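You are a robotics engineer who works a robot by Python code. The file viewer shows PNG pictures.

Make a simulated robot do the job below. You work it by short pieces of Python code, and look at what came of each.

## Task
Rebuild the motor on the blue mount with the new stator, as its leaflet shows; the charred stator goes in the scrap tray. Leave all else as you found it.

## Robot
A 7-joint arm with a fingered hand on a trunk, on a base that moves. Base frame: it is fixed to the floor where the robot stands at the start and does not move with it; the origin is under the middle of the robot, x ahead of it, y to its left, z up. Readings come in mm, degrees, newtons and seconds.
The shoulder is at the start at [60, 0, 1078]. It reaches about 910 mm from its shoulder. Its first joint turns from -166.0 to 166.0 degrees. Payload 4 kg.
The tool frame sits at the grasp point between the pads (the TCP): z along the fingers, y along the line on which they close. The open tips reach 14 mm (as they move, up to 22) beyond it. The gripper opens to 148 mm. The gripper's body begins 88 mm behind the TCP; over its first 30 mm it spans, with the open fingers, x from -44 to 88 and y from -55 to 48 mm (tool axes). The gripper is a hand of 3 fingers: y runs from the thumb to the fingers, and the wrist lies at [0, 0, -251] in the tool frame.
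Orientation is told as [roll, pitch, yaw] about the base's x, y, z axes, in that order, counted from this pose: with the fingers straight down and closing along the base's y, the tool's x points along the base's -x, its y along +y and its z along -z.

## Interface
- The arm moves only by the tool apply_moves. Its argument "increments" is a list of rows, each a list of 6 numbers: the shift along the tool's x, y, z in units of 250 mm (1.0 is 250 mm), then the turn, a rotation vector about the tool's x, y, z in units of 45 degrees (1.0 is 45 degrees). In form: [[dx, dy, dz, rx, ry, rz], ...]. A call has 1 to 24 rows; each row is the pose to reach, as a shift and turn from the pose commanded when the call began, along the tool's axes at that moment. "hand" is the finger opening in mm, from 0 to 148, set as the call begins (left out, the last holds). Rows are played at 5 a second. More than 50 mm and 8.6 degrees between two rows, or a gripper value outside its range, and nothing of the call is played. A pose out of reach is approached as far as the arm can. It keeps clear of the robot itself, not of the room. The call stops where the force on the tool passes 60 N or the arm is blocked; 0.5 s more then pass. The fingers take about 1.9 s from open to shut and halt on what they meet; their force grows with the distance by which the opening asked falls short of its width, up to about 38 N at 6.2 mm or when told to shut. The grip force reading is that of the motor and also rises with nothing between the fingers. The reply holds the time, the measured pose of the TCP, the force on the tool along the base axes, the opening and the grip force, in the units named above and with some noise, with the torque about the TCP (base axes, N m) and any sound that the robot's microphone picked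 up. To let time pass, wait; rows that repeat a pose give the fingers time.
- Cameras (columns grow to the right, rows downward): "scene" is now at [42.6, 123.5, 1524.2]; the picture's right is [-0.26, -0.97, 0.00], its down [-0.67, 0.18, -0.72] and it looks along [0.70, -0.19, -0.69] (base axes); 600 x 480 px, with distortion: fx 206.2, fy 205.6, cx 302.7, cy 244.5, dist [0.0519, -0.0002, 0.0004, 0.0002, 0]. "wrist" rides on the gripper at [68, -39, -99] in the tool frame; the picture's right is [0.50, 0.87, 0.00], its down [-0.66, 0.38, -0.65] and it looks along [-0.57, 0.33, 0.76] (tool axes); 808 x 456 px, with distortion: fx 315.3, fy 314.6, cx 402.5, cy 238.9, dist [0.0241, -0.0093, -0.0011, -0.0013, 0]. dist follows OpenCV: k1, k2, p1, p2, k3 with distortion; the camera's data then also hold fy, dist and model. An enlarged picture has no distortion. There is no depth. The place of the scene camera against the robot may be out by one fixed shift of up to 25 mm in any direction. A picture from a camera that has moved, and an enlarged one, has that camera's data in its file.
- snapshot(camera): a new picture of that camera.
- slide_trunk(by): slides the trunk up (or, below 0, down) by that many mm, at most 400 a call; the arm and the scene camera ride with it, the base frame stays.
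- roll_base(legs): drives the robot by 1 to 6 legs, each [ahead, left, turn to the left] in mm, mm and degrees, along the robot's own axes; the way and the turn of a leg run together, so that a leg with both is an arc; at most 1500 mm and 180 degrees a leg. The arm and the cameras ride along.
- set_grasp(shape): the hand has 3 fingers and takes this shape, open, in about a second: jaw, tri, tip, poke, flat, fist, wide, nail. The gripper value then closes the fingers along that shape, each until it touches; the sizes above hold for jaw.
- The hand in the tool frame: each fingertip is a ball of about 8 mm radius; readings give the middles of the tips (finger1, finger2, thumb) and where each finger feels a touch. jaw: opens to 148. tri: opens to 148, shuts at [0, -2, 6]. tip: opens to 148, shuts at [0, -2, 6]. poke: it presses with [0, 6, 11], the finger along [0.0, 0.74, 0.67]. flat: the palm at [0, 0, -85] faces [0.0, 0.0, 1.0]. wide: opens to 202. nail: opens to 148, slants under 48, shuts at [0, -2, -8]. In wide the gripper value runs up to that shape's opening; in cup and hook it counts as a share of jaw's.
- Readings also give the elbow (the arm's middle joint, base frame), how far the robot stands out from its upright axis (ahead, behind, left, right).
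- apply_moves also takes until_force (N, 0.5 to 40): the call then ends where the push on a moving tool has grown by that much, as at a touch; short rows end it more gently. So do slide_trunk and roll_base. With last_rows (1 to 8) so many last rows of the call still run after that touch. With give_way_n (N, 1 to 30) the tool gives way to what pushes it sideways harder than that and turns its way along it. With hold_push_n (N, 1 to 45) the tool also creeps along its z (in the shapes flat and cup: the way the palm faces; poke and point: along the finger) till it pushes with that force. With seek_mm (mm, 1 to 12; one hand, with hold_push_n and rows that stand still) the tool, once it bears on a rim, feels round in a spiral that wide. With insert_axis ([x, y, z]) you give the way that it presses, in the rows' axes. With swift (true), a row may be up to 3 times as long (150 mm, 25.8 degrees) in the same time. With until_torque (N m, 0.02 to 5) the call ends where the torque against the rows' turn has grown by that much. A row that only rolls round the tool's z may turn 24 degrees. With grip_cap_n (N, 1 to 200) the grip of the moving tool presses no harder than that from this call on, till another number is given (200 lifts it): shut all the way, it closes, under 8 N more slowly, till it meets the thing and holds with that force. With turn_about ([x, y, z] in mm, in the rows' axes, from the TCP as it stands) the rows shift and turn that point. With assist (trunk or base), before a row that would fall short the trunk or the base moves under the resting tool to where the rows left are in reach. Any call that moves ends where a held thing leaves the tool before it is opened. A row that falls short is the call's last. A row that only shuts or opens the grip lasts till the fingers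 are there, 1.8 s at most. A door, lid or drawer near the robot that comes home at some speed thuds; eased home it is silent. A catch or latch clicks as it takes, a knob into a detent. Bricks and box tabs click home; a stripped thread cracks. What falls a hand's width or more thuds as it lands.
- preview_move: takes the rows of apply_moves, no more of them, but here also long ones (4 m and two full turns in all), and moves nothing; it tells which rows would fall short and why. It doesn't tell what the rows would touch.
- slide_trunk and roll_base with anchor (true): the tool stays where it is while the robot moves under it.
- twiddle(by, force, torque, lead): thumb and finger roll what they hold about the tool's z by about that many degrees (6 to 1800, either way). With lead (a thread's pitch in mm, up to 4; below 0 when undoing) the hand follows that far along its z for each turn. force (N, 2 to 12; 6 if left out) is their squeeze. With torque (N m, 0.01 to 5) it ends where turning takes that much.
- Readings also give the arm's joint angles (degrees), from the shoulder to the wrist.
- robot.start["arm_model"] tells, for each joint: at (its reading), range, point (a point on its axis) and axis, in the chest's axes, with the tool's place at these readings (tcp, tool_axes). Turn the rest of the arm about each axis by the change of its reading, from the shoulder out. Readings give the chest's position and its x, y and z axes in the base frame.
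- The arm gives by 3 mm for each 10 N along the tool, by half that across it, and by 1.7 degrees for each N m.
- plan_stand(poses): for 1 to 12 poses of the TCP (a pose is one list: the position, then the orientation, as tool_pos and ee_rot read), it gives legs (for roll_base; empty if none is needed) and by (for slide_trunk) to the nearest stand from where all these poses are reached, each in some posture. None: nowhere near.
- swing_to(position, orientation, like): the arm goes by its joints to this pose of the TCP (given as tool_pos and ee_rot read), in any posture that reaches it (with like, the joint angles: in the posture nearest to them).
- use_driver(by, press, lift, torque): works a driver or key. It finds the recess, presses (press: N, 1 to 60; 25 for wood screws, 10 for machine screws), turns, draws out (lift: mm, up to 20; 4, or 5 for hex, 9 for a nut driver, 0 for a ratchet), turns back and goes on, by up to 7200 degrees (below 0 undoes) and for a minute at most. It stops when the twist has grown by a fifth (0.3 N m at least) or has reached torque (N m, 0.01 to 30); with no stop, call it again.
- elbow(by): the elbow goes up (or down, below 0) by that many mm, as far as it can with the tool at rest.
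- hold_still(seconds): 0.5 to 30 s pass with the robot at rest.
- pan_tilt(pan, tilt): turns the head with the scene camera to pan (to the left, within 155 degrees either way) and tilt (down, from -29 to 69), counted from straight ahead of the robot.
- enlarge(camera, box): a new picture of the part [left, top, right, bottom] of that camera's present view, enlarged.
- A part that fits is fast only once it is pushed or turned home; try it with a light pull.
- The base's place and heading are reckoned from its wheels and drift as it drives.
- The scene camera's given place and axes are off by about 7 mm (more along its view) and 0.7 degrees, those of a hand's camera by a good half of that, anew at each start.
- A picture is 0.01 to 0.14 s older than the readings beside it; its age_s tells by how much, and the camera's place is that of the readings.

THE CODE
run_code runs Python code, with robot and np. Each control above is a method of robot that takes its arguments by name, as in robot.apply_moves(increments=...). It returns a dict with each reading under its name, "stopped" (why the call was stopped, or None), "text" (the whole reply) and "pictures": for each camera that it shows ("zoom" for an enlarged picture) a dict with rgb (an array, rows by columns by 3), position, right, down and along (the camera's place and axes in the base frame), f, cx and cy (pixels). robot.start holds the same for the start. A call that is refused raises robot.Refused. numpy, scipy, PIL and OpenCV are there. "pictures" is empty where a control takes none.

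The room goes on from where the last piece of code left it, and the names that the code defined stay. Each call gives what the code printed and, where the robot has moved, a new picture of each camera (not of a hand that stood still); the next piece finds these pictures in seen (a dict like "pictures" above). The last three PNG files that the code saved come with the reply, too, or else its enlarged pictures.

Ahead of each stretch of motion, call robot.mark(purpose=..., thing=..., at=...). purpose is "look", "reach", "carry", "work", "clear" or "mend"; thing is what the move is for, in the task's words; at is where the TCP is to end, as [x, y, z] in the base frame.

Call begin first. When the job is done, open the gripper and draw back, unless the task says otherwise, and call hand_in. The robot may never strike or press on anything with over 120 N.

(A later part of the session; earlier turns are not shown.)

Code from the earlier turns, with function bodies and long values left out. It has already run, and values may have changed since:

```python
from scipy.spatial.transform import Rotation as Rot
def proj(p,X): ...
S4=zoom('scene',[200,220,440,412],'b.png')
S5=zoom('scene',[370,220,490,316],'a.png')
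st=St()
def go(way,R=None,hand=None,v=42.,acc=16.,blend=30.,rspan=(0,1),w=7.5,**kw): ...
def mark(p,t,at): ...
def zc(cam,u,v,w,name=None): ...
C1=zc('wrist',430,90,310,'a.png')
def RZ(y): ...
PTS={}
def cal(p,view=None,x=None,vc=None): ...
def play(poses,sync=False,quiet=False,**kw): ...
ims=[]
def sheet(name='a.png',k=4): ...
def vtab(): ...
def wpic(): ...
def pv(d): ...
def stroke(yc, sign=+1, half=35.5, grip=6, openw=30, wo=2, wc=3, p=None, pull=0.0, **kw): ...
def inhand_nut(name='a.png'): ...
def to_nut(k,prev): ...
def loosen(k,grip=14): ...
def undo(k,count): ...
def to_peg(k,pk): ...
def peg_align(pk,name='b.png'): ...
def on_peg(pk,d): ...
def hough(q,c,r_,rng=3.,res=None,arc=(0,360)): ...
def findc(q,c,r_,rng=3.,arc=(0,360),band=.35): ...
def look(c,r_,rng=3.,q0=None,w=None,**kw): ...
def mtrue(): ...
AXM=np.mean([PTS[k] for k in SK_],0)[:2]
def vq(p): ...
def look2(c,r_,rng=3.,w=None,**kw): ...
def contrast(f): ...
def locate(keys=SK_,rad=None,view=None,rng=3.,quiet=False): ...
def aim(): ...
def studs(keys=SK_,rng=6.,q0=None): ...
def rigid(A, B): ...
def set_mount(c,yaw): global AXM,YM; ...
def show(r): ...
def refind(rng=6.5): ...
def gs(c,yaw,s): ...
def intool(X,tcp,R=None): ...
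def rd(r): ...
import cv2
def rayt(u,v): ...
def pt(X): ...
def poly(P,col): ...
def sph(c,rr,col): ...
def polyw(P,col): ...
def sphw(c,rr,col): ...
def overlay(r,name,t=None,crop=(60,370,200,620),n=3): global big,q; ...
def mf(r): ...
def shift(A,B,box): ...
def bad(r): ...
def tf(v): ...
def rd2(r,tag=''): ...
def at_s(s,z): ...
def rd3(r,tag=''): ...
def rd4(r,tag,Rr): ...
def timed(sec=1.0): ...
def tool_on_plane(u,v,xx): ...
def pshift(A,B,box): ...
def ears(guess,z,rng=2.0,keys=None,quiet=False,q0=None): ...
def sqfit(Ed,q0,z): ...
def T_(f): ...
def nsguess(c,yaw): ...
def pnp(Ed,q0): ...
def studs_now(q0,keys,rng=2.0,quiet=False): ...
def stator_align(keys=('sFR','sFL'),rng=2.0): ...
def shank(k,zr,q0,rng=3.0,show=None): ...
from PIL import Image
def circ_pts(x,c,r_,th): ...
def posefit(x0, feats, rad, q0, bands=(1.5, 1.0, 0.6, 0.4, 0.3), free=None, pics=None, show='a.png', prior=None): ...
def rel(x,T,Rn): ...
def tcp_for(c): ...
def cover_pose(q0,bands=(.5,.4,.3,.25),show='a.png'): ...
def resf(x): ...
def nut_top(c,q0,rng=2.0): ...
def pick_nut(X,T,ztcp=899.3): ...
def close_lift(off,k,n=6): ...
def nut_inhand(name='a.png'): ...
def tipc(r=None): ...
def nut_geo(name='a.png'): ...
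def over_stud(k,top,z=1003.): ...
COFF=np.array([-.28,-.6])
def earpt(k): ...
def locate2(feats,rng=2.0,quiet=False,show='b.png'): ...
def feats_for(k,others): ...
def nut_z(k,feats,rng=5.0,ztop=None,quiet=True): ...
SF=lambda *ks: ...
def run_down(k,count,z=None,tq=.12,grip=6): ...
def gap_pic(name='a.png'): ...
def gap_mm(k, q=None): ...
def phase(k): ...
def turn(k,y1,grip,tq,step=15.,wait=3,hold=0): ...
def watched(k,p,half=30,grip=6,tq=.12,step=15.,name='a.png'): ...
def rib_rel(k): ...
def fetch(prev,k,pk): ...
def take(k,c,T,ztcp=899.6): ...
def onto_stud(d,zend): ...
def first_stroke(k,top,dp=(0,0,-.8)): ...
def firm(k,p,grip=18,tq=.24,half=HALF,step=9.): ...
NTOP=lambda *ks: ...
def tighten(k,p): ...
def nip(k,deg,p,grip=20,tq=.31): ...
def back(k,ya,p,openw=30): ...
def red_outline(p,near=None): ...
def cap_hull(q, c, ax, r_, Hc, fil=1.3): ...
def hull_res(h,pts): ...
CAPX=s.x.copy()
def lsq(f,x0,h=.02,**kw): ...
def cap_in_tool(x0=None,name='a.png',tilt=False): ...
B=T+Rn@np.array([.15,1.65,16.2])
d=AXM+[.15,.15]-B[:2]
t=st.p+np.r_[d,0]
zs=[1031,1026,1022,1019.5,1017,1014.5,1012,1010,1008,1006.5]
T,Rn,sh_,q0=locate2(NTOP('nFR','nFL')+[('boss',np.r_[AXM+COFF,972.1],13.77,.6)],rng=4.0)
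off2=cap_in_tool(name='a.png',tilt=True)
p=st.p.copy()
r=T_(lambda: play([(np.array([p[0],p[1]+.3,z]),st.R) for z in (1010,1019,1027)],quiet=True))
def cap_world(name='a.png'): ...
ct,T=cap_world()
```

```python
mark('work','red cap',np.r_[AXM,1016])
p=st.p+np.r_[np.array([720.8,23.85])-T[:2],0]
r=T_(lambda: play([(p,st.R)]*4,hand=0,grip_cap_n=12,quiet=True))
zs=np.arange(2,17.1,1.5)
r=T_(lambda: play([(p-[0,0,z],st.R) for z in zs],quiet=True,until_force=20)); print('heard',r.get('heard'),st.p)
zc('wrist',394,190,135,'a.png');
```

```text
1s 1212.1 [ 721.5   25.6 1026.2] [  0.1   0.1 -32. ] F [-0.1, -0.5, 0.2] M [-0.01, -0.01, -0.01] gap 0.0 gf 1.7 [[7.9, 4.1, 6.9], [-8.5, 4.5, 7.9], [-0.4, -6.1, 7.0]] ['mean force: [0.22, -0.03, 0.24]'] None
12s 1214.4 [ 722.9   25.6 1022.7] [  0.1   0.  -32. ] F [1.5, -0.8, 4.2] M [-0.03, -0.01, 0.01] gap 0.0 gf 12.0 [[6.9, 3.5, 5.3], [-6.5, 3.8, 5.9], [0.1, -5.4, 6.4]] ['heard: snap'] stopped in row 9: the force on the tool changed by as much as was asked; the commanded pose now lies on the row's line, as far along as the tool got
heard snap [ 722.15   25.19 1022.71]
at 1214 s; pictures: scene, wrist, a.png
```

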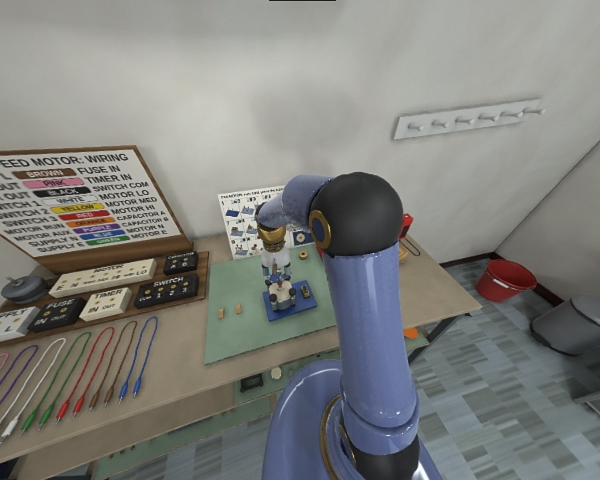

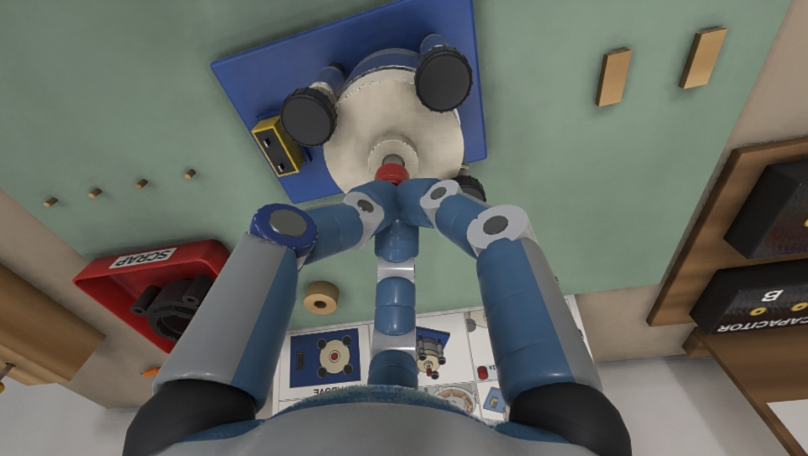

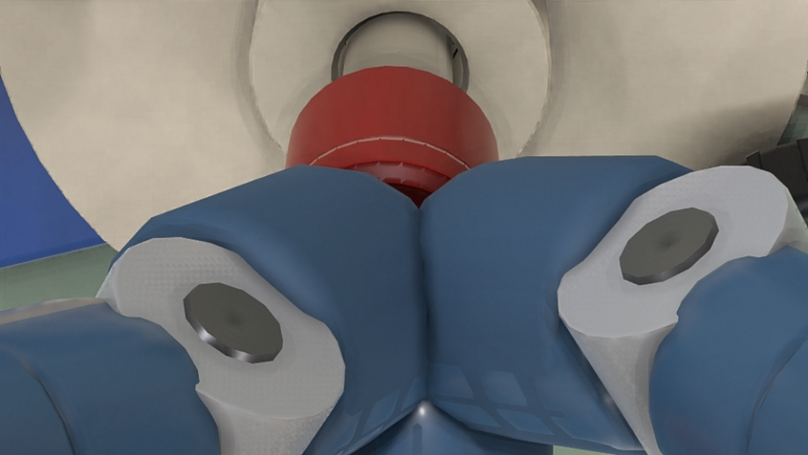

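```python
mark('work','red cap',np.r_[AXM,1007])
p=st.p.copy()
r=T_(lambda: play([(p+[0,-.5,2],st.R),(p+[0,-1.5,3],st.R),(p+[0,-2.2,3],st.R)],hand=28,quiet=True)); print('heard',r.get('heard'))
ct,T=cap_world('b.png')
t=st.p+np.r_[AXM+[.1,.15]-(st.R@[0,.6,0])[:2],1006.6]-T
r=T_(lambda: play([(np.r_[t[:2],z],st.R) for z in np.linspace(st.p[2],t[2],4)[1:]],quiet=True))
off=cap_in_tool(name='a.png')
```

```text
4s 1215.3 [ 723.1   23.1 1025. ] [  0.2   0.1 -32.1] F [-0.6, -0.8, -0.4] M [0.0, 0.0, 0.01] gap 27.0 gf 0.1 [[18.3, 10.8, 6.7], [-17.6, 11.6, 5.4], [0.7, -22.1, 6.2]] [] None
heard None
  nFRtop [ 0.2 -0.3] r 11.17 118 ct 42 True
  nFLtop [0.24 0.09] r 11.22 117 ct 31 True
 shift [-0.08  0.   -0.45  0.    0.    0.08] cost 0.4 T [ 720.57   23.06 1025.  ] cmd [ 722.15   22.99 1025.71] read [723.1, 23.1, 1025.0]
cap top [ 721.22   23.8  1005.16] on axis [ 720.61   23.84 1006.1 ] inl 0.82
1s 1216.2 [ 721.3   23.4 1006.9] [  0.    0.2 -32. ] F [0.3, 0.6, 0.4] M [0.0, 0.01, 0.02] gap 27.5 gf 0.1 [[18.3, 10.8, 6.7], [-18.8, 11.3, 6.6], [0.7, -22.1, 6.2]] [] None
cap top in tool [-1.01  1.07  2.51] inl 0.79
at 1216 s; pictures: scene, wrist, b.png, a.png
```

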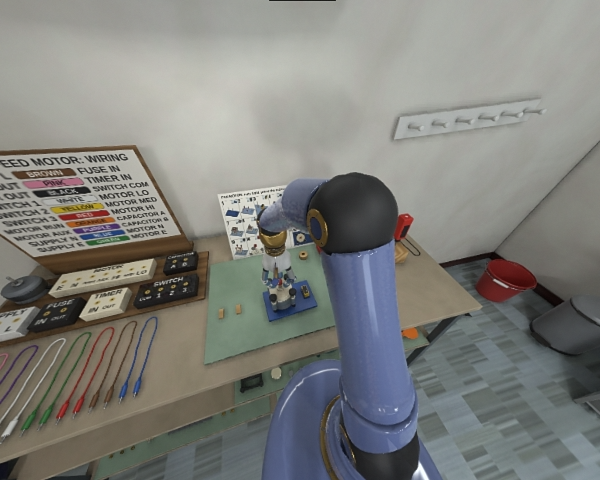

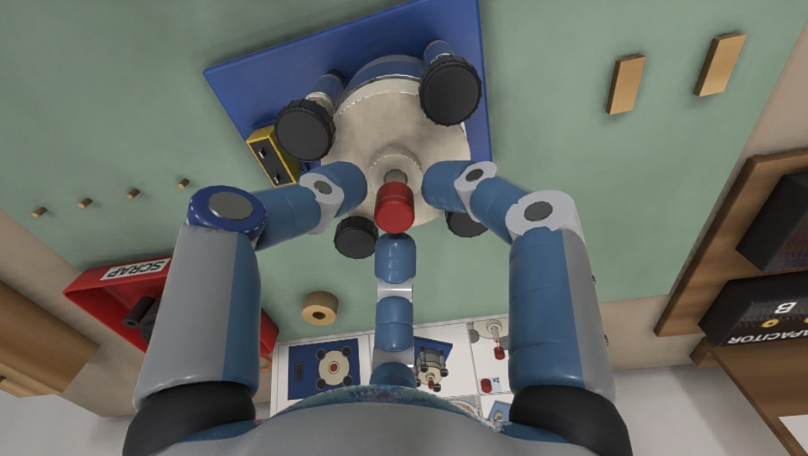

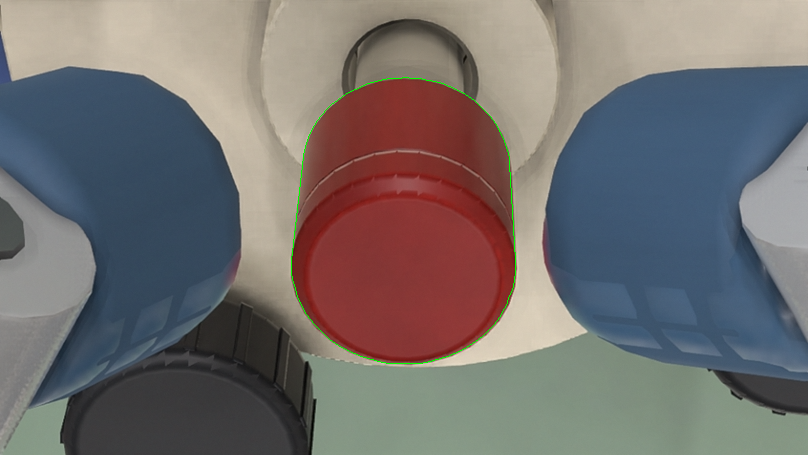

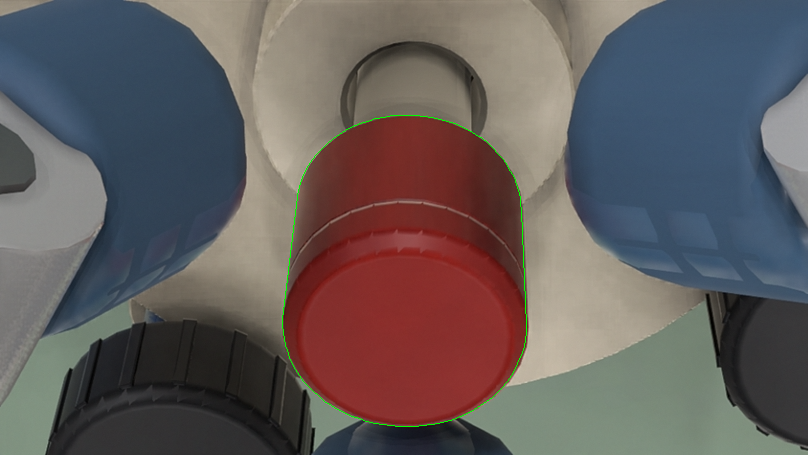

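```python
p=st.p+[.3,-.2,-.8]
r=T_(lambda: play([(p,st.R)]*4,hand=0,grip_cap_n=4,quiet=True)); print('heard',r.get('heard'))
r=T_(lambda: play([(p+[0,0,z],st.R) for z in (.7,1.4,2.1,2.8,2.8)],quiet=True,until_force=2.)); print('heard',r.get('heard'),st.p-p)
zc('wrist',394,200,135,'a.png');
```

```text
8s 1217.6 [ 720.3   22.5 1005.4] [  0.    0.2 -32. ] F [0.0, 0.4, 0.0] M [0.01, -0.02, -0.01] gap 13.9 gf 4.0 [[12.1, 6.6, 6.4], [-13.1, 7.6, 5.9], [0.1, -15.4, 5.9]] ['mean force: [0.26, 0.06, -0.14]', 'touch: [[7.2, 5.1, 5.4], [-6.3, 4.8, 5.7], [-0.1, -8.6, 5.8]]'] None
heard None
10s 1218.7 [ 722.7   23.4 1004.3] [  0.1   0.2 -32. ] F [1.1, -0.4, -0.1] M [-0.02, -0.02, -0.02] gap 13.9 gf 3.9 [[12.1, 6.6, 6.4], [-13.1, 7.6, 5.9], [0.1, -15.4, 5.9]] ['touch: [[7.0, 4.5, 5.5], [-7.3, 4.7, 6.0], [-0.2, -9.9, 6.2]]'] stopped in row 3: the force on the tool changed by as much as was asked; the commanded pose now lies on the row's line, as far along as the tool got
heard None [0. 0. 0.]
at 1219 s; pictures: scene, wrist, a.png
```

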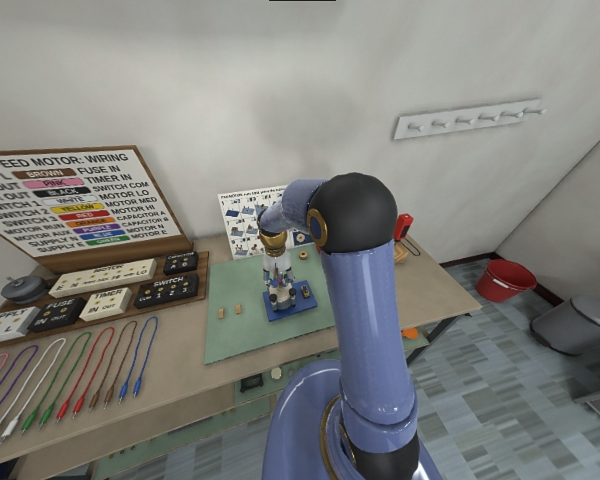

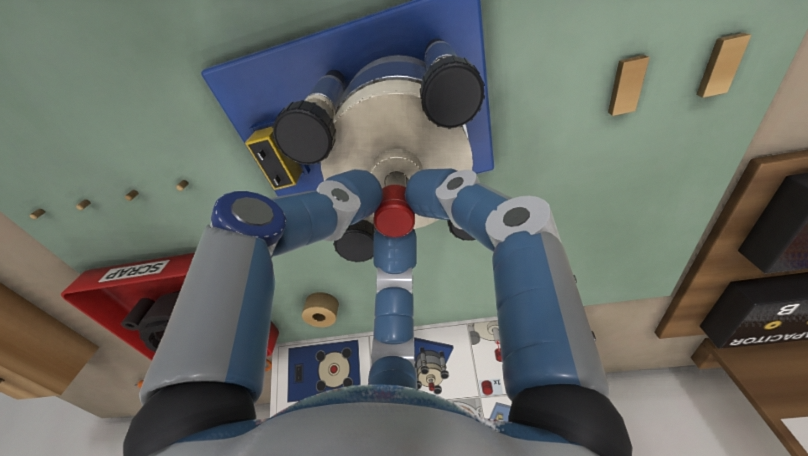

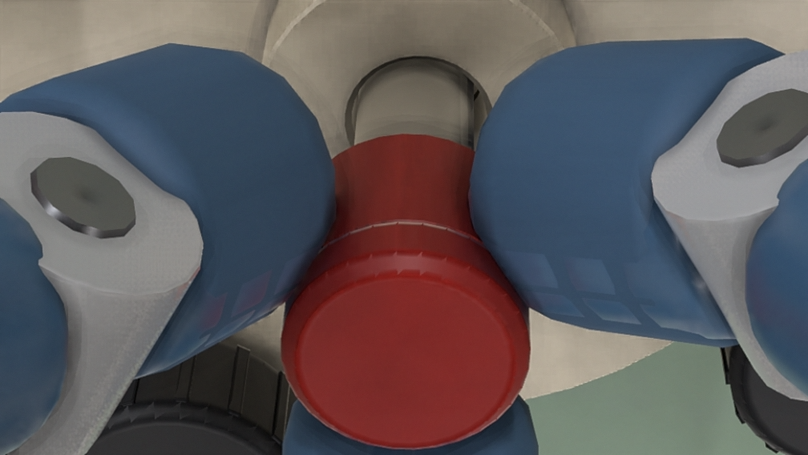

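```python
p=st.p.copy(); end=np.array([655.,-10,1130.]); mark('clear','red cap',end)
r=play([(p,st.R),(p,st.R),(p+[0,0,2],st.R)],hand=40,quiet=True); print('heard',r.get('heard'))
r=T_(lambda: go([[p[0],p[1],1070],end],RZ(-10),hand=148,blend=30,rspan=(.3,1.),quiet=True)); print('heard',r.get('heard'))
q0=cal(wpic()); uv=proj(q0,np.r_[AXM,950.])[0]; zc('wrist',uv[0],uv[1],240,'a.png')
ps_=robot.snapshot(camera='scene')['pictures']['scene']; uv=proj(ps_,np.r_[AXM,930])[0]; zc('scene',uv[0]+15,uv[1]-10,220,'b.png');
```

```text
heard None
2s 1222.5 [ 654.1  -10.9 1130.2] [ 0.  -0.1 -9.8] F [0.6, 0.5, -0.4] M [0.0, -0.04, -0.05] gap 147.6 gf 0.1 [[71.1, 41.0, 6.0], [-70.0, 41.3, 5.6], [-0.5, -82.6, 6.2]] [] None
heard None
at 1222 s; pictures: scene, wrist, a.png, b.png
```

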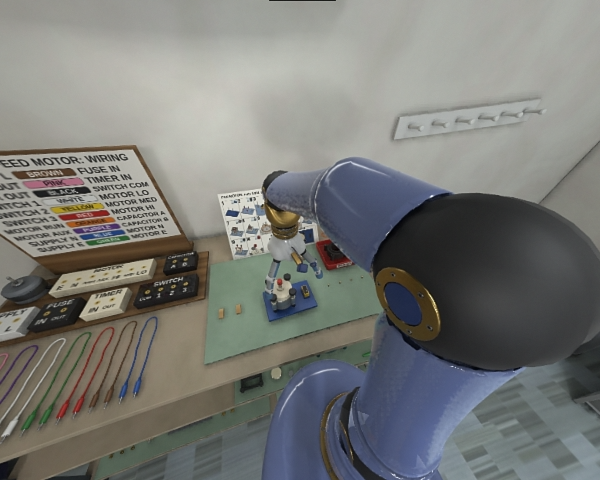

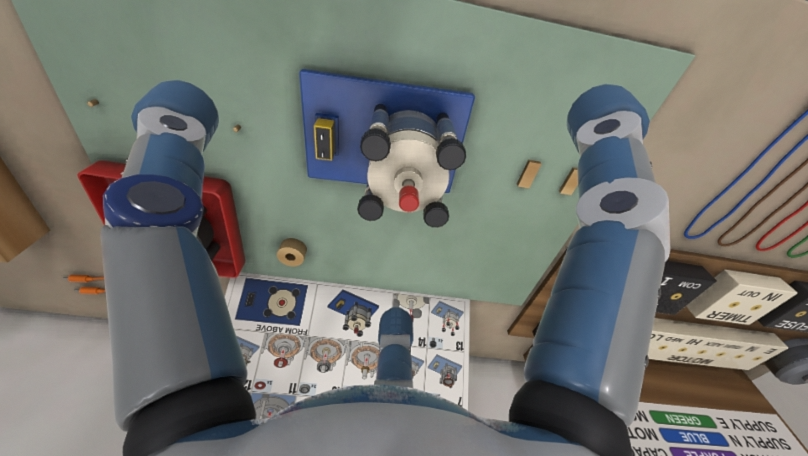

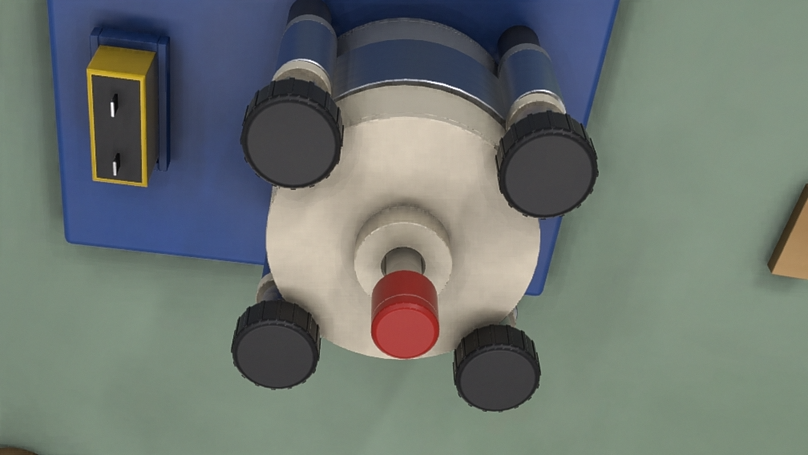

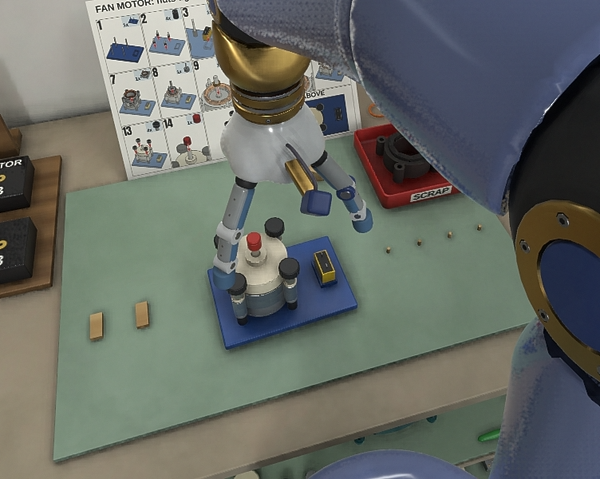

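```python
q0=cal(wpic()); ims.clear(); Ed={}
for kk in ('nFR','nFL','nBL','nBR'):
    f=look(np.r_[PTS[kk][:2],976.3],11.1,4.,q0=q0); Ed['e'+kk[1:]]=f['c']; print(kk,np.round(f['c'],2),round(f['r'],2),f['inl'])
c,z,yw,res=sqfit(Ed,q0,976.3); print('now',c,z,yw,'res',res); sheet('c.png')
uv=proj(q0,np.r_[AXM,999.])[0]; q=cal(zc('wrist',uv[0],uv[1],135)); C=red_outline(q)[::2]
s=lsq(lambda y:hull_res(cap_hull(q,y,[0,0,-1],CAPX[2],CAPX[3]),C),np.r_[AXM,1006.],f_scale=1.); o=q['position']; d=s.x-o; t=((c-o[:2])@d[:2])/(d[:2]@d[:2]); print('cap over nut tops now',(o+d*t)[2]-z)
q=cal(C1); E0={}
for kk,uvv in dict(eFR=None,eFL=None,eBL=None,eBR=None).items():
    g=nsguess([697,1.5],9.13)[kk]; f=findc(q,np.r_[g[:2],976.7],11.1,4.); E0[kk]=f['c']
ims.clear(); c0_,z0_,y0_,res=sqfit(E0,q,976.7); print('start',c0_,z0_,y0_,res)
C=red_outline(q)[::2]; s=lsq(lambda y:hull_res(cap_hull(q,y,[0,0,-1],CAPX[2],CAPX[3]),C),np.r_[c0_,1006.],f_scale=1.); o=q['position']; d=s.x-o; t=((c0_-o[:2])@d[:2])/(d[:2]@d[:2]); print('cap over nut tops at start',(o+d*t)[2]-z0_)
print('mount moved',np.linalg.norm(c-c0_),yw-y0_)
SP={k_:v for k_,v in globals().items() if isinstance(v,dict) and 'rgb' in v and 'position' in v and v['position'][2]>1400}
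print({k_:(np.round(v['position']),round(v['f'])) for k_,v in SP.items()})
```

```text
nFR [695.38 -17.51 976.3 ] 11.17 120
nFL [680.16  48.28 976.3 ] 11.17 120
nBL [745.85  63.51 976.3 ] 11.21 120
nBR [761.02  -2.3  976.3 ] 11.2 120
now [720.43  22.92] 976.6070480718339 13.025881399440024 res 0.06079722136202192
cap over nut tops now 29.986662525505494
start [697.45   0.38] 977.0261094041225 9.125324375251587 0.06506477309861806
cap over nut tops at start 30.350186808545914
mount moved 32.19148088987109 3.900557024188437
{'S1': (array([  43.,  124., 1524.]), 1234), 'S2': (array([  43.,  124., 1524.]), 1242), 'S3': (array([  43.,  124., 1524.]), 565), 'b': (array([ 288.,  -14., 1586.]), 2068), 'v': (array([ 293.,  -14., 1586.]), 2486), 'S0': (array([  43.,  124., 1524.]), 206), 'S4': (array([  43.,  124., 1524.]), 525), 'S5': (array([  43.,  124., 1524.]), 1036), 'SC1': (array([ 287.,  -14., 1584.]), 1241), 'SC2': (array([ 287.,  -14., 1584.]), 1236), 'SC3': (array([ 287.,  -14., 1584.]), 1249), 'SD1': (array([ 287.,  -14., 1584.]), 1551), 'SE1': (array([ 287.,  -14., 1584.]), 2067), 'SF1': (array([ 288.,  -14., 1584.]), 2482), 'SK': (array([ 287.,  -14., 1584.]), 1772), 'SK2': (array([ 287.,  -14., 1584.]), 1238), 'SM': (array([ 287.,  -14., 1585.]), 2068), 'ST': (array([ 287.,  -14., 1585.]), 1761), 'SS': (array([ 287.,  -14., 1585.]), 2068), 'sn': (array([ 288.,  -14., 1585.]), 206), 'ps_': (array([ 288.,  -14., 1584.]), 206), 'pzs': (array([ 288.,  -14., 1586.]), 1241), 'zs_': (array([ 288.,  -14., 1586.]), 1243), 'pzs2': (array([ 288.,  -14., 1586.]), 2486), 'sc_': (array([ 293.,  -14., 1586.]), 1241)}
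at 1222 s; pictures: c.png
```

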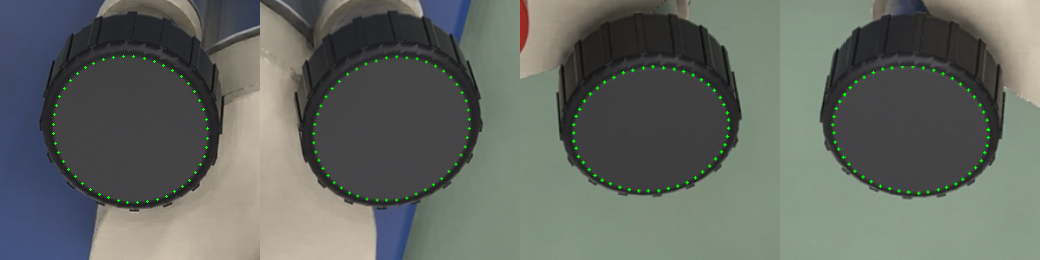

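```python
def topview(p,z=866.,x=(480,1080),y=(-520,480),res=1.25):
    xs=np.arange(x[1],x[0],-res); ys=np.arange(y[1],y[0],-res)
    X=np.stack([np.repeat(xs[:,None],len(ys),1),np.repeat(ys[None],len(xs),0),np.full((len(xs),len(ys)),z)],-1)
    uv=proj(p,X.reshape(-1,3)).reshape(len(xs),len(ys),2).astype(np.float32)
    return cv2.remap(p['rgb'],uv[...,0],uv[...,1],cv2.INTER_CUBIC)
now=zc('scene',285,290,300)
a_=topview(S5); b_=topview(now); c_=topview(S4)
for im_ in (a_,b_,c_):
    for g in range(0,800,80): cv2.line(im_,(g,0),(g,479),(255,255,0),1)
    for g in range(0,480,80): cv2.line(im_,(0,g),(799,g),(255,255,0),1)
Image.fromarray(np.vstack([c_,b_])).save('a.png')
Image.fromarray(np.hstack([S4['rgb'],S5['rgb']])).save('b.png')
```

```text
at 1222 s; pictures: a.png, b.png
```

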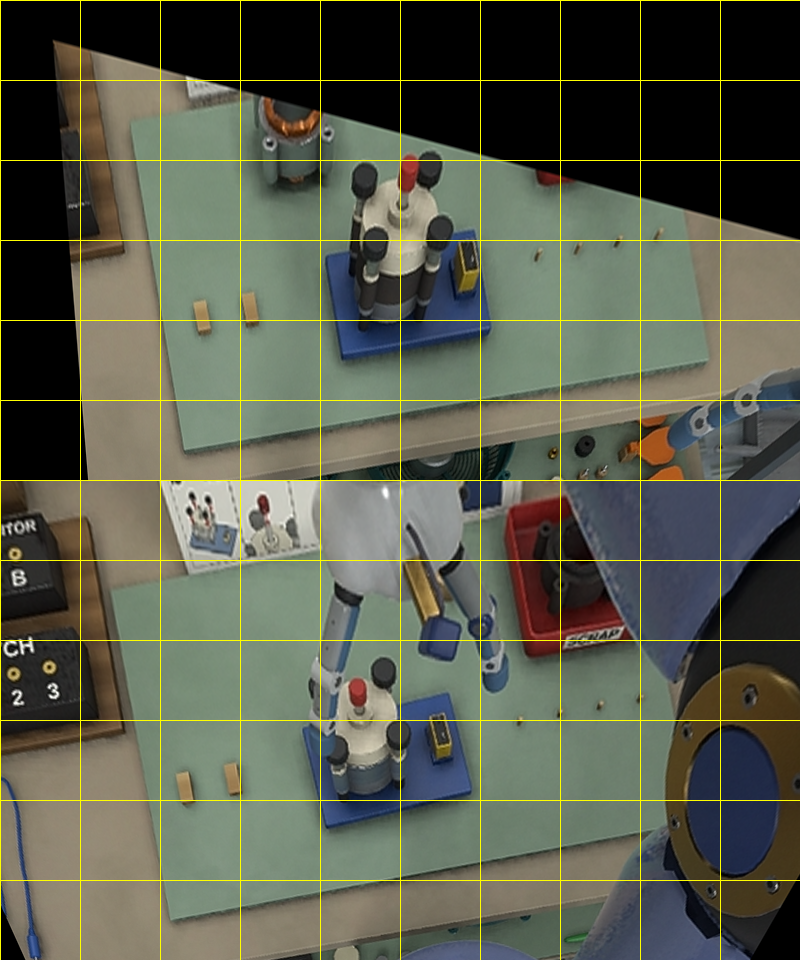

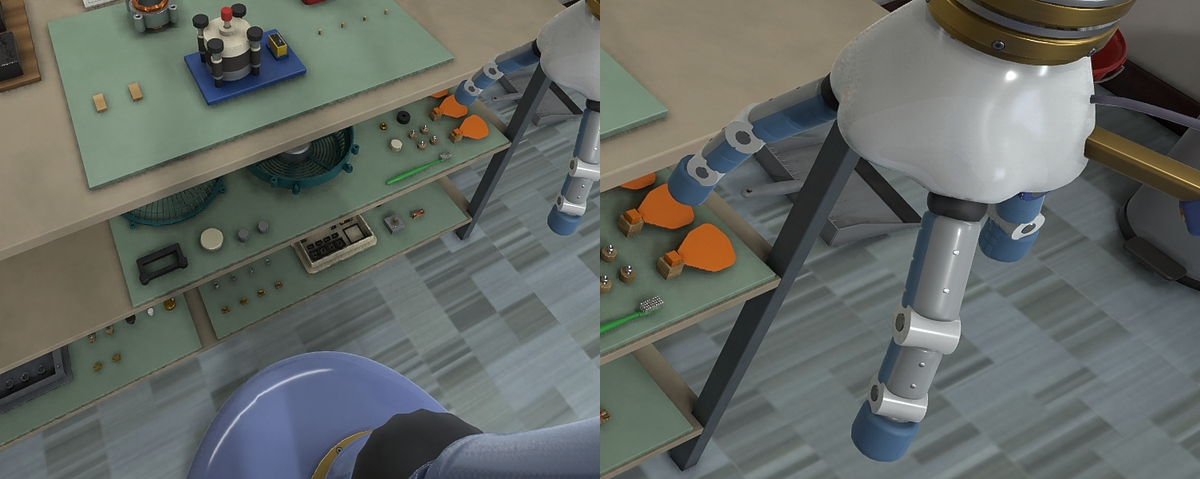

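Request:
hand_in()

```text
Handed in.
```

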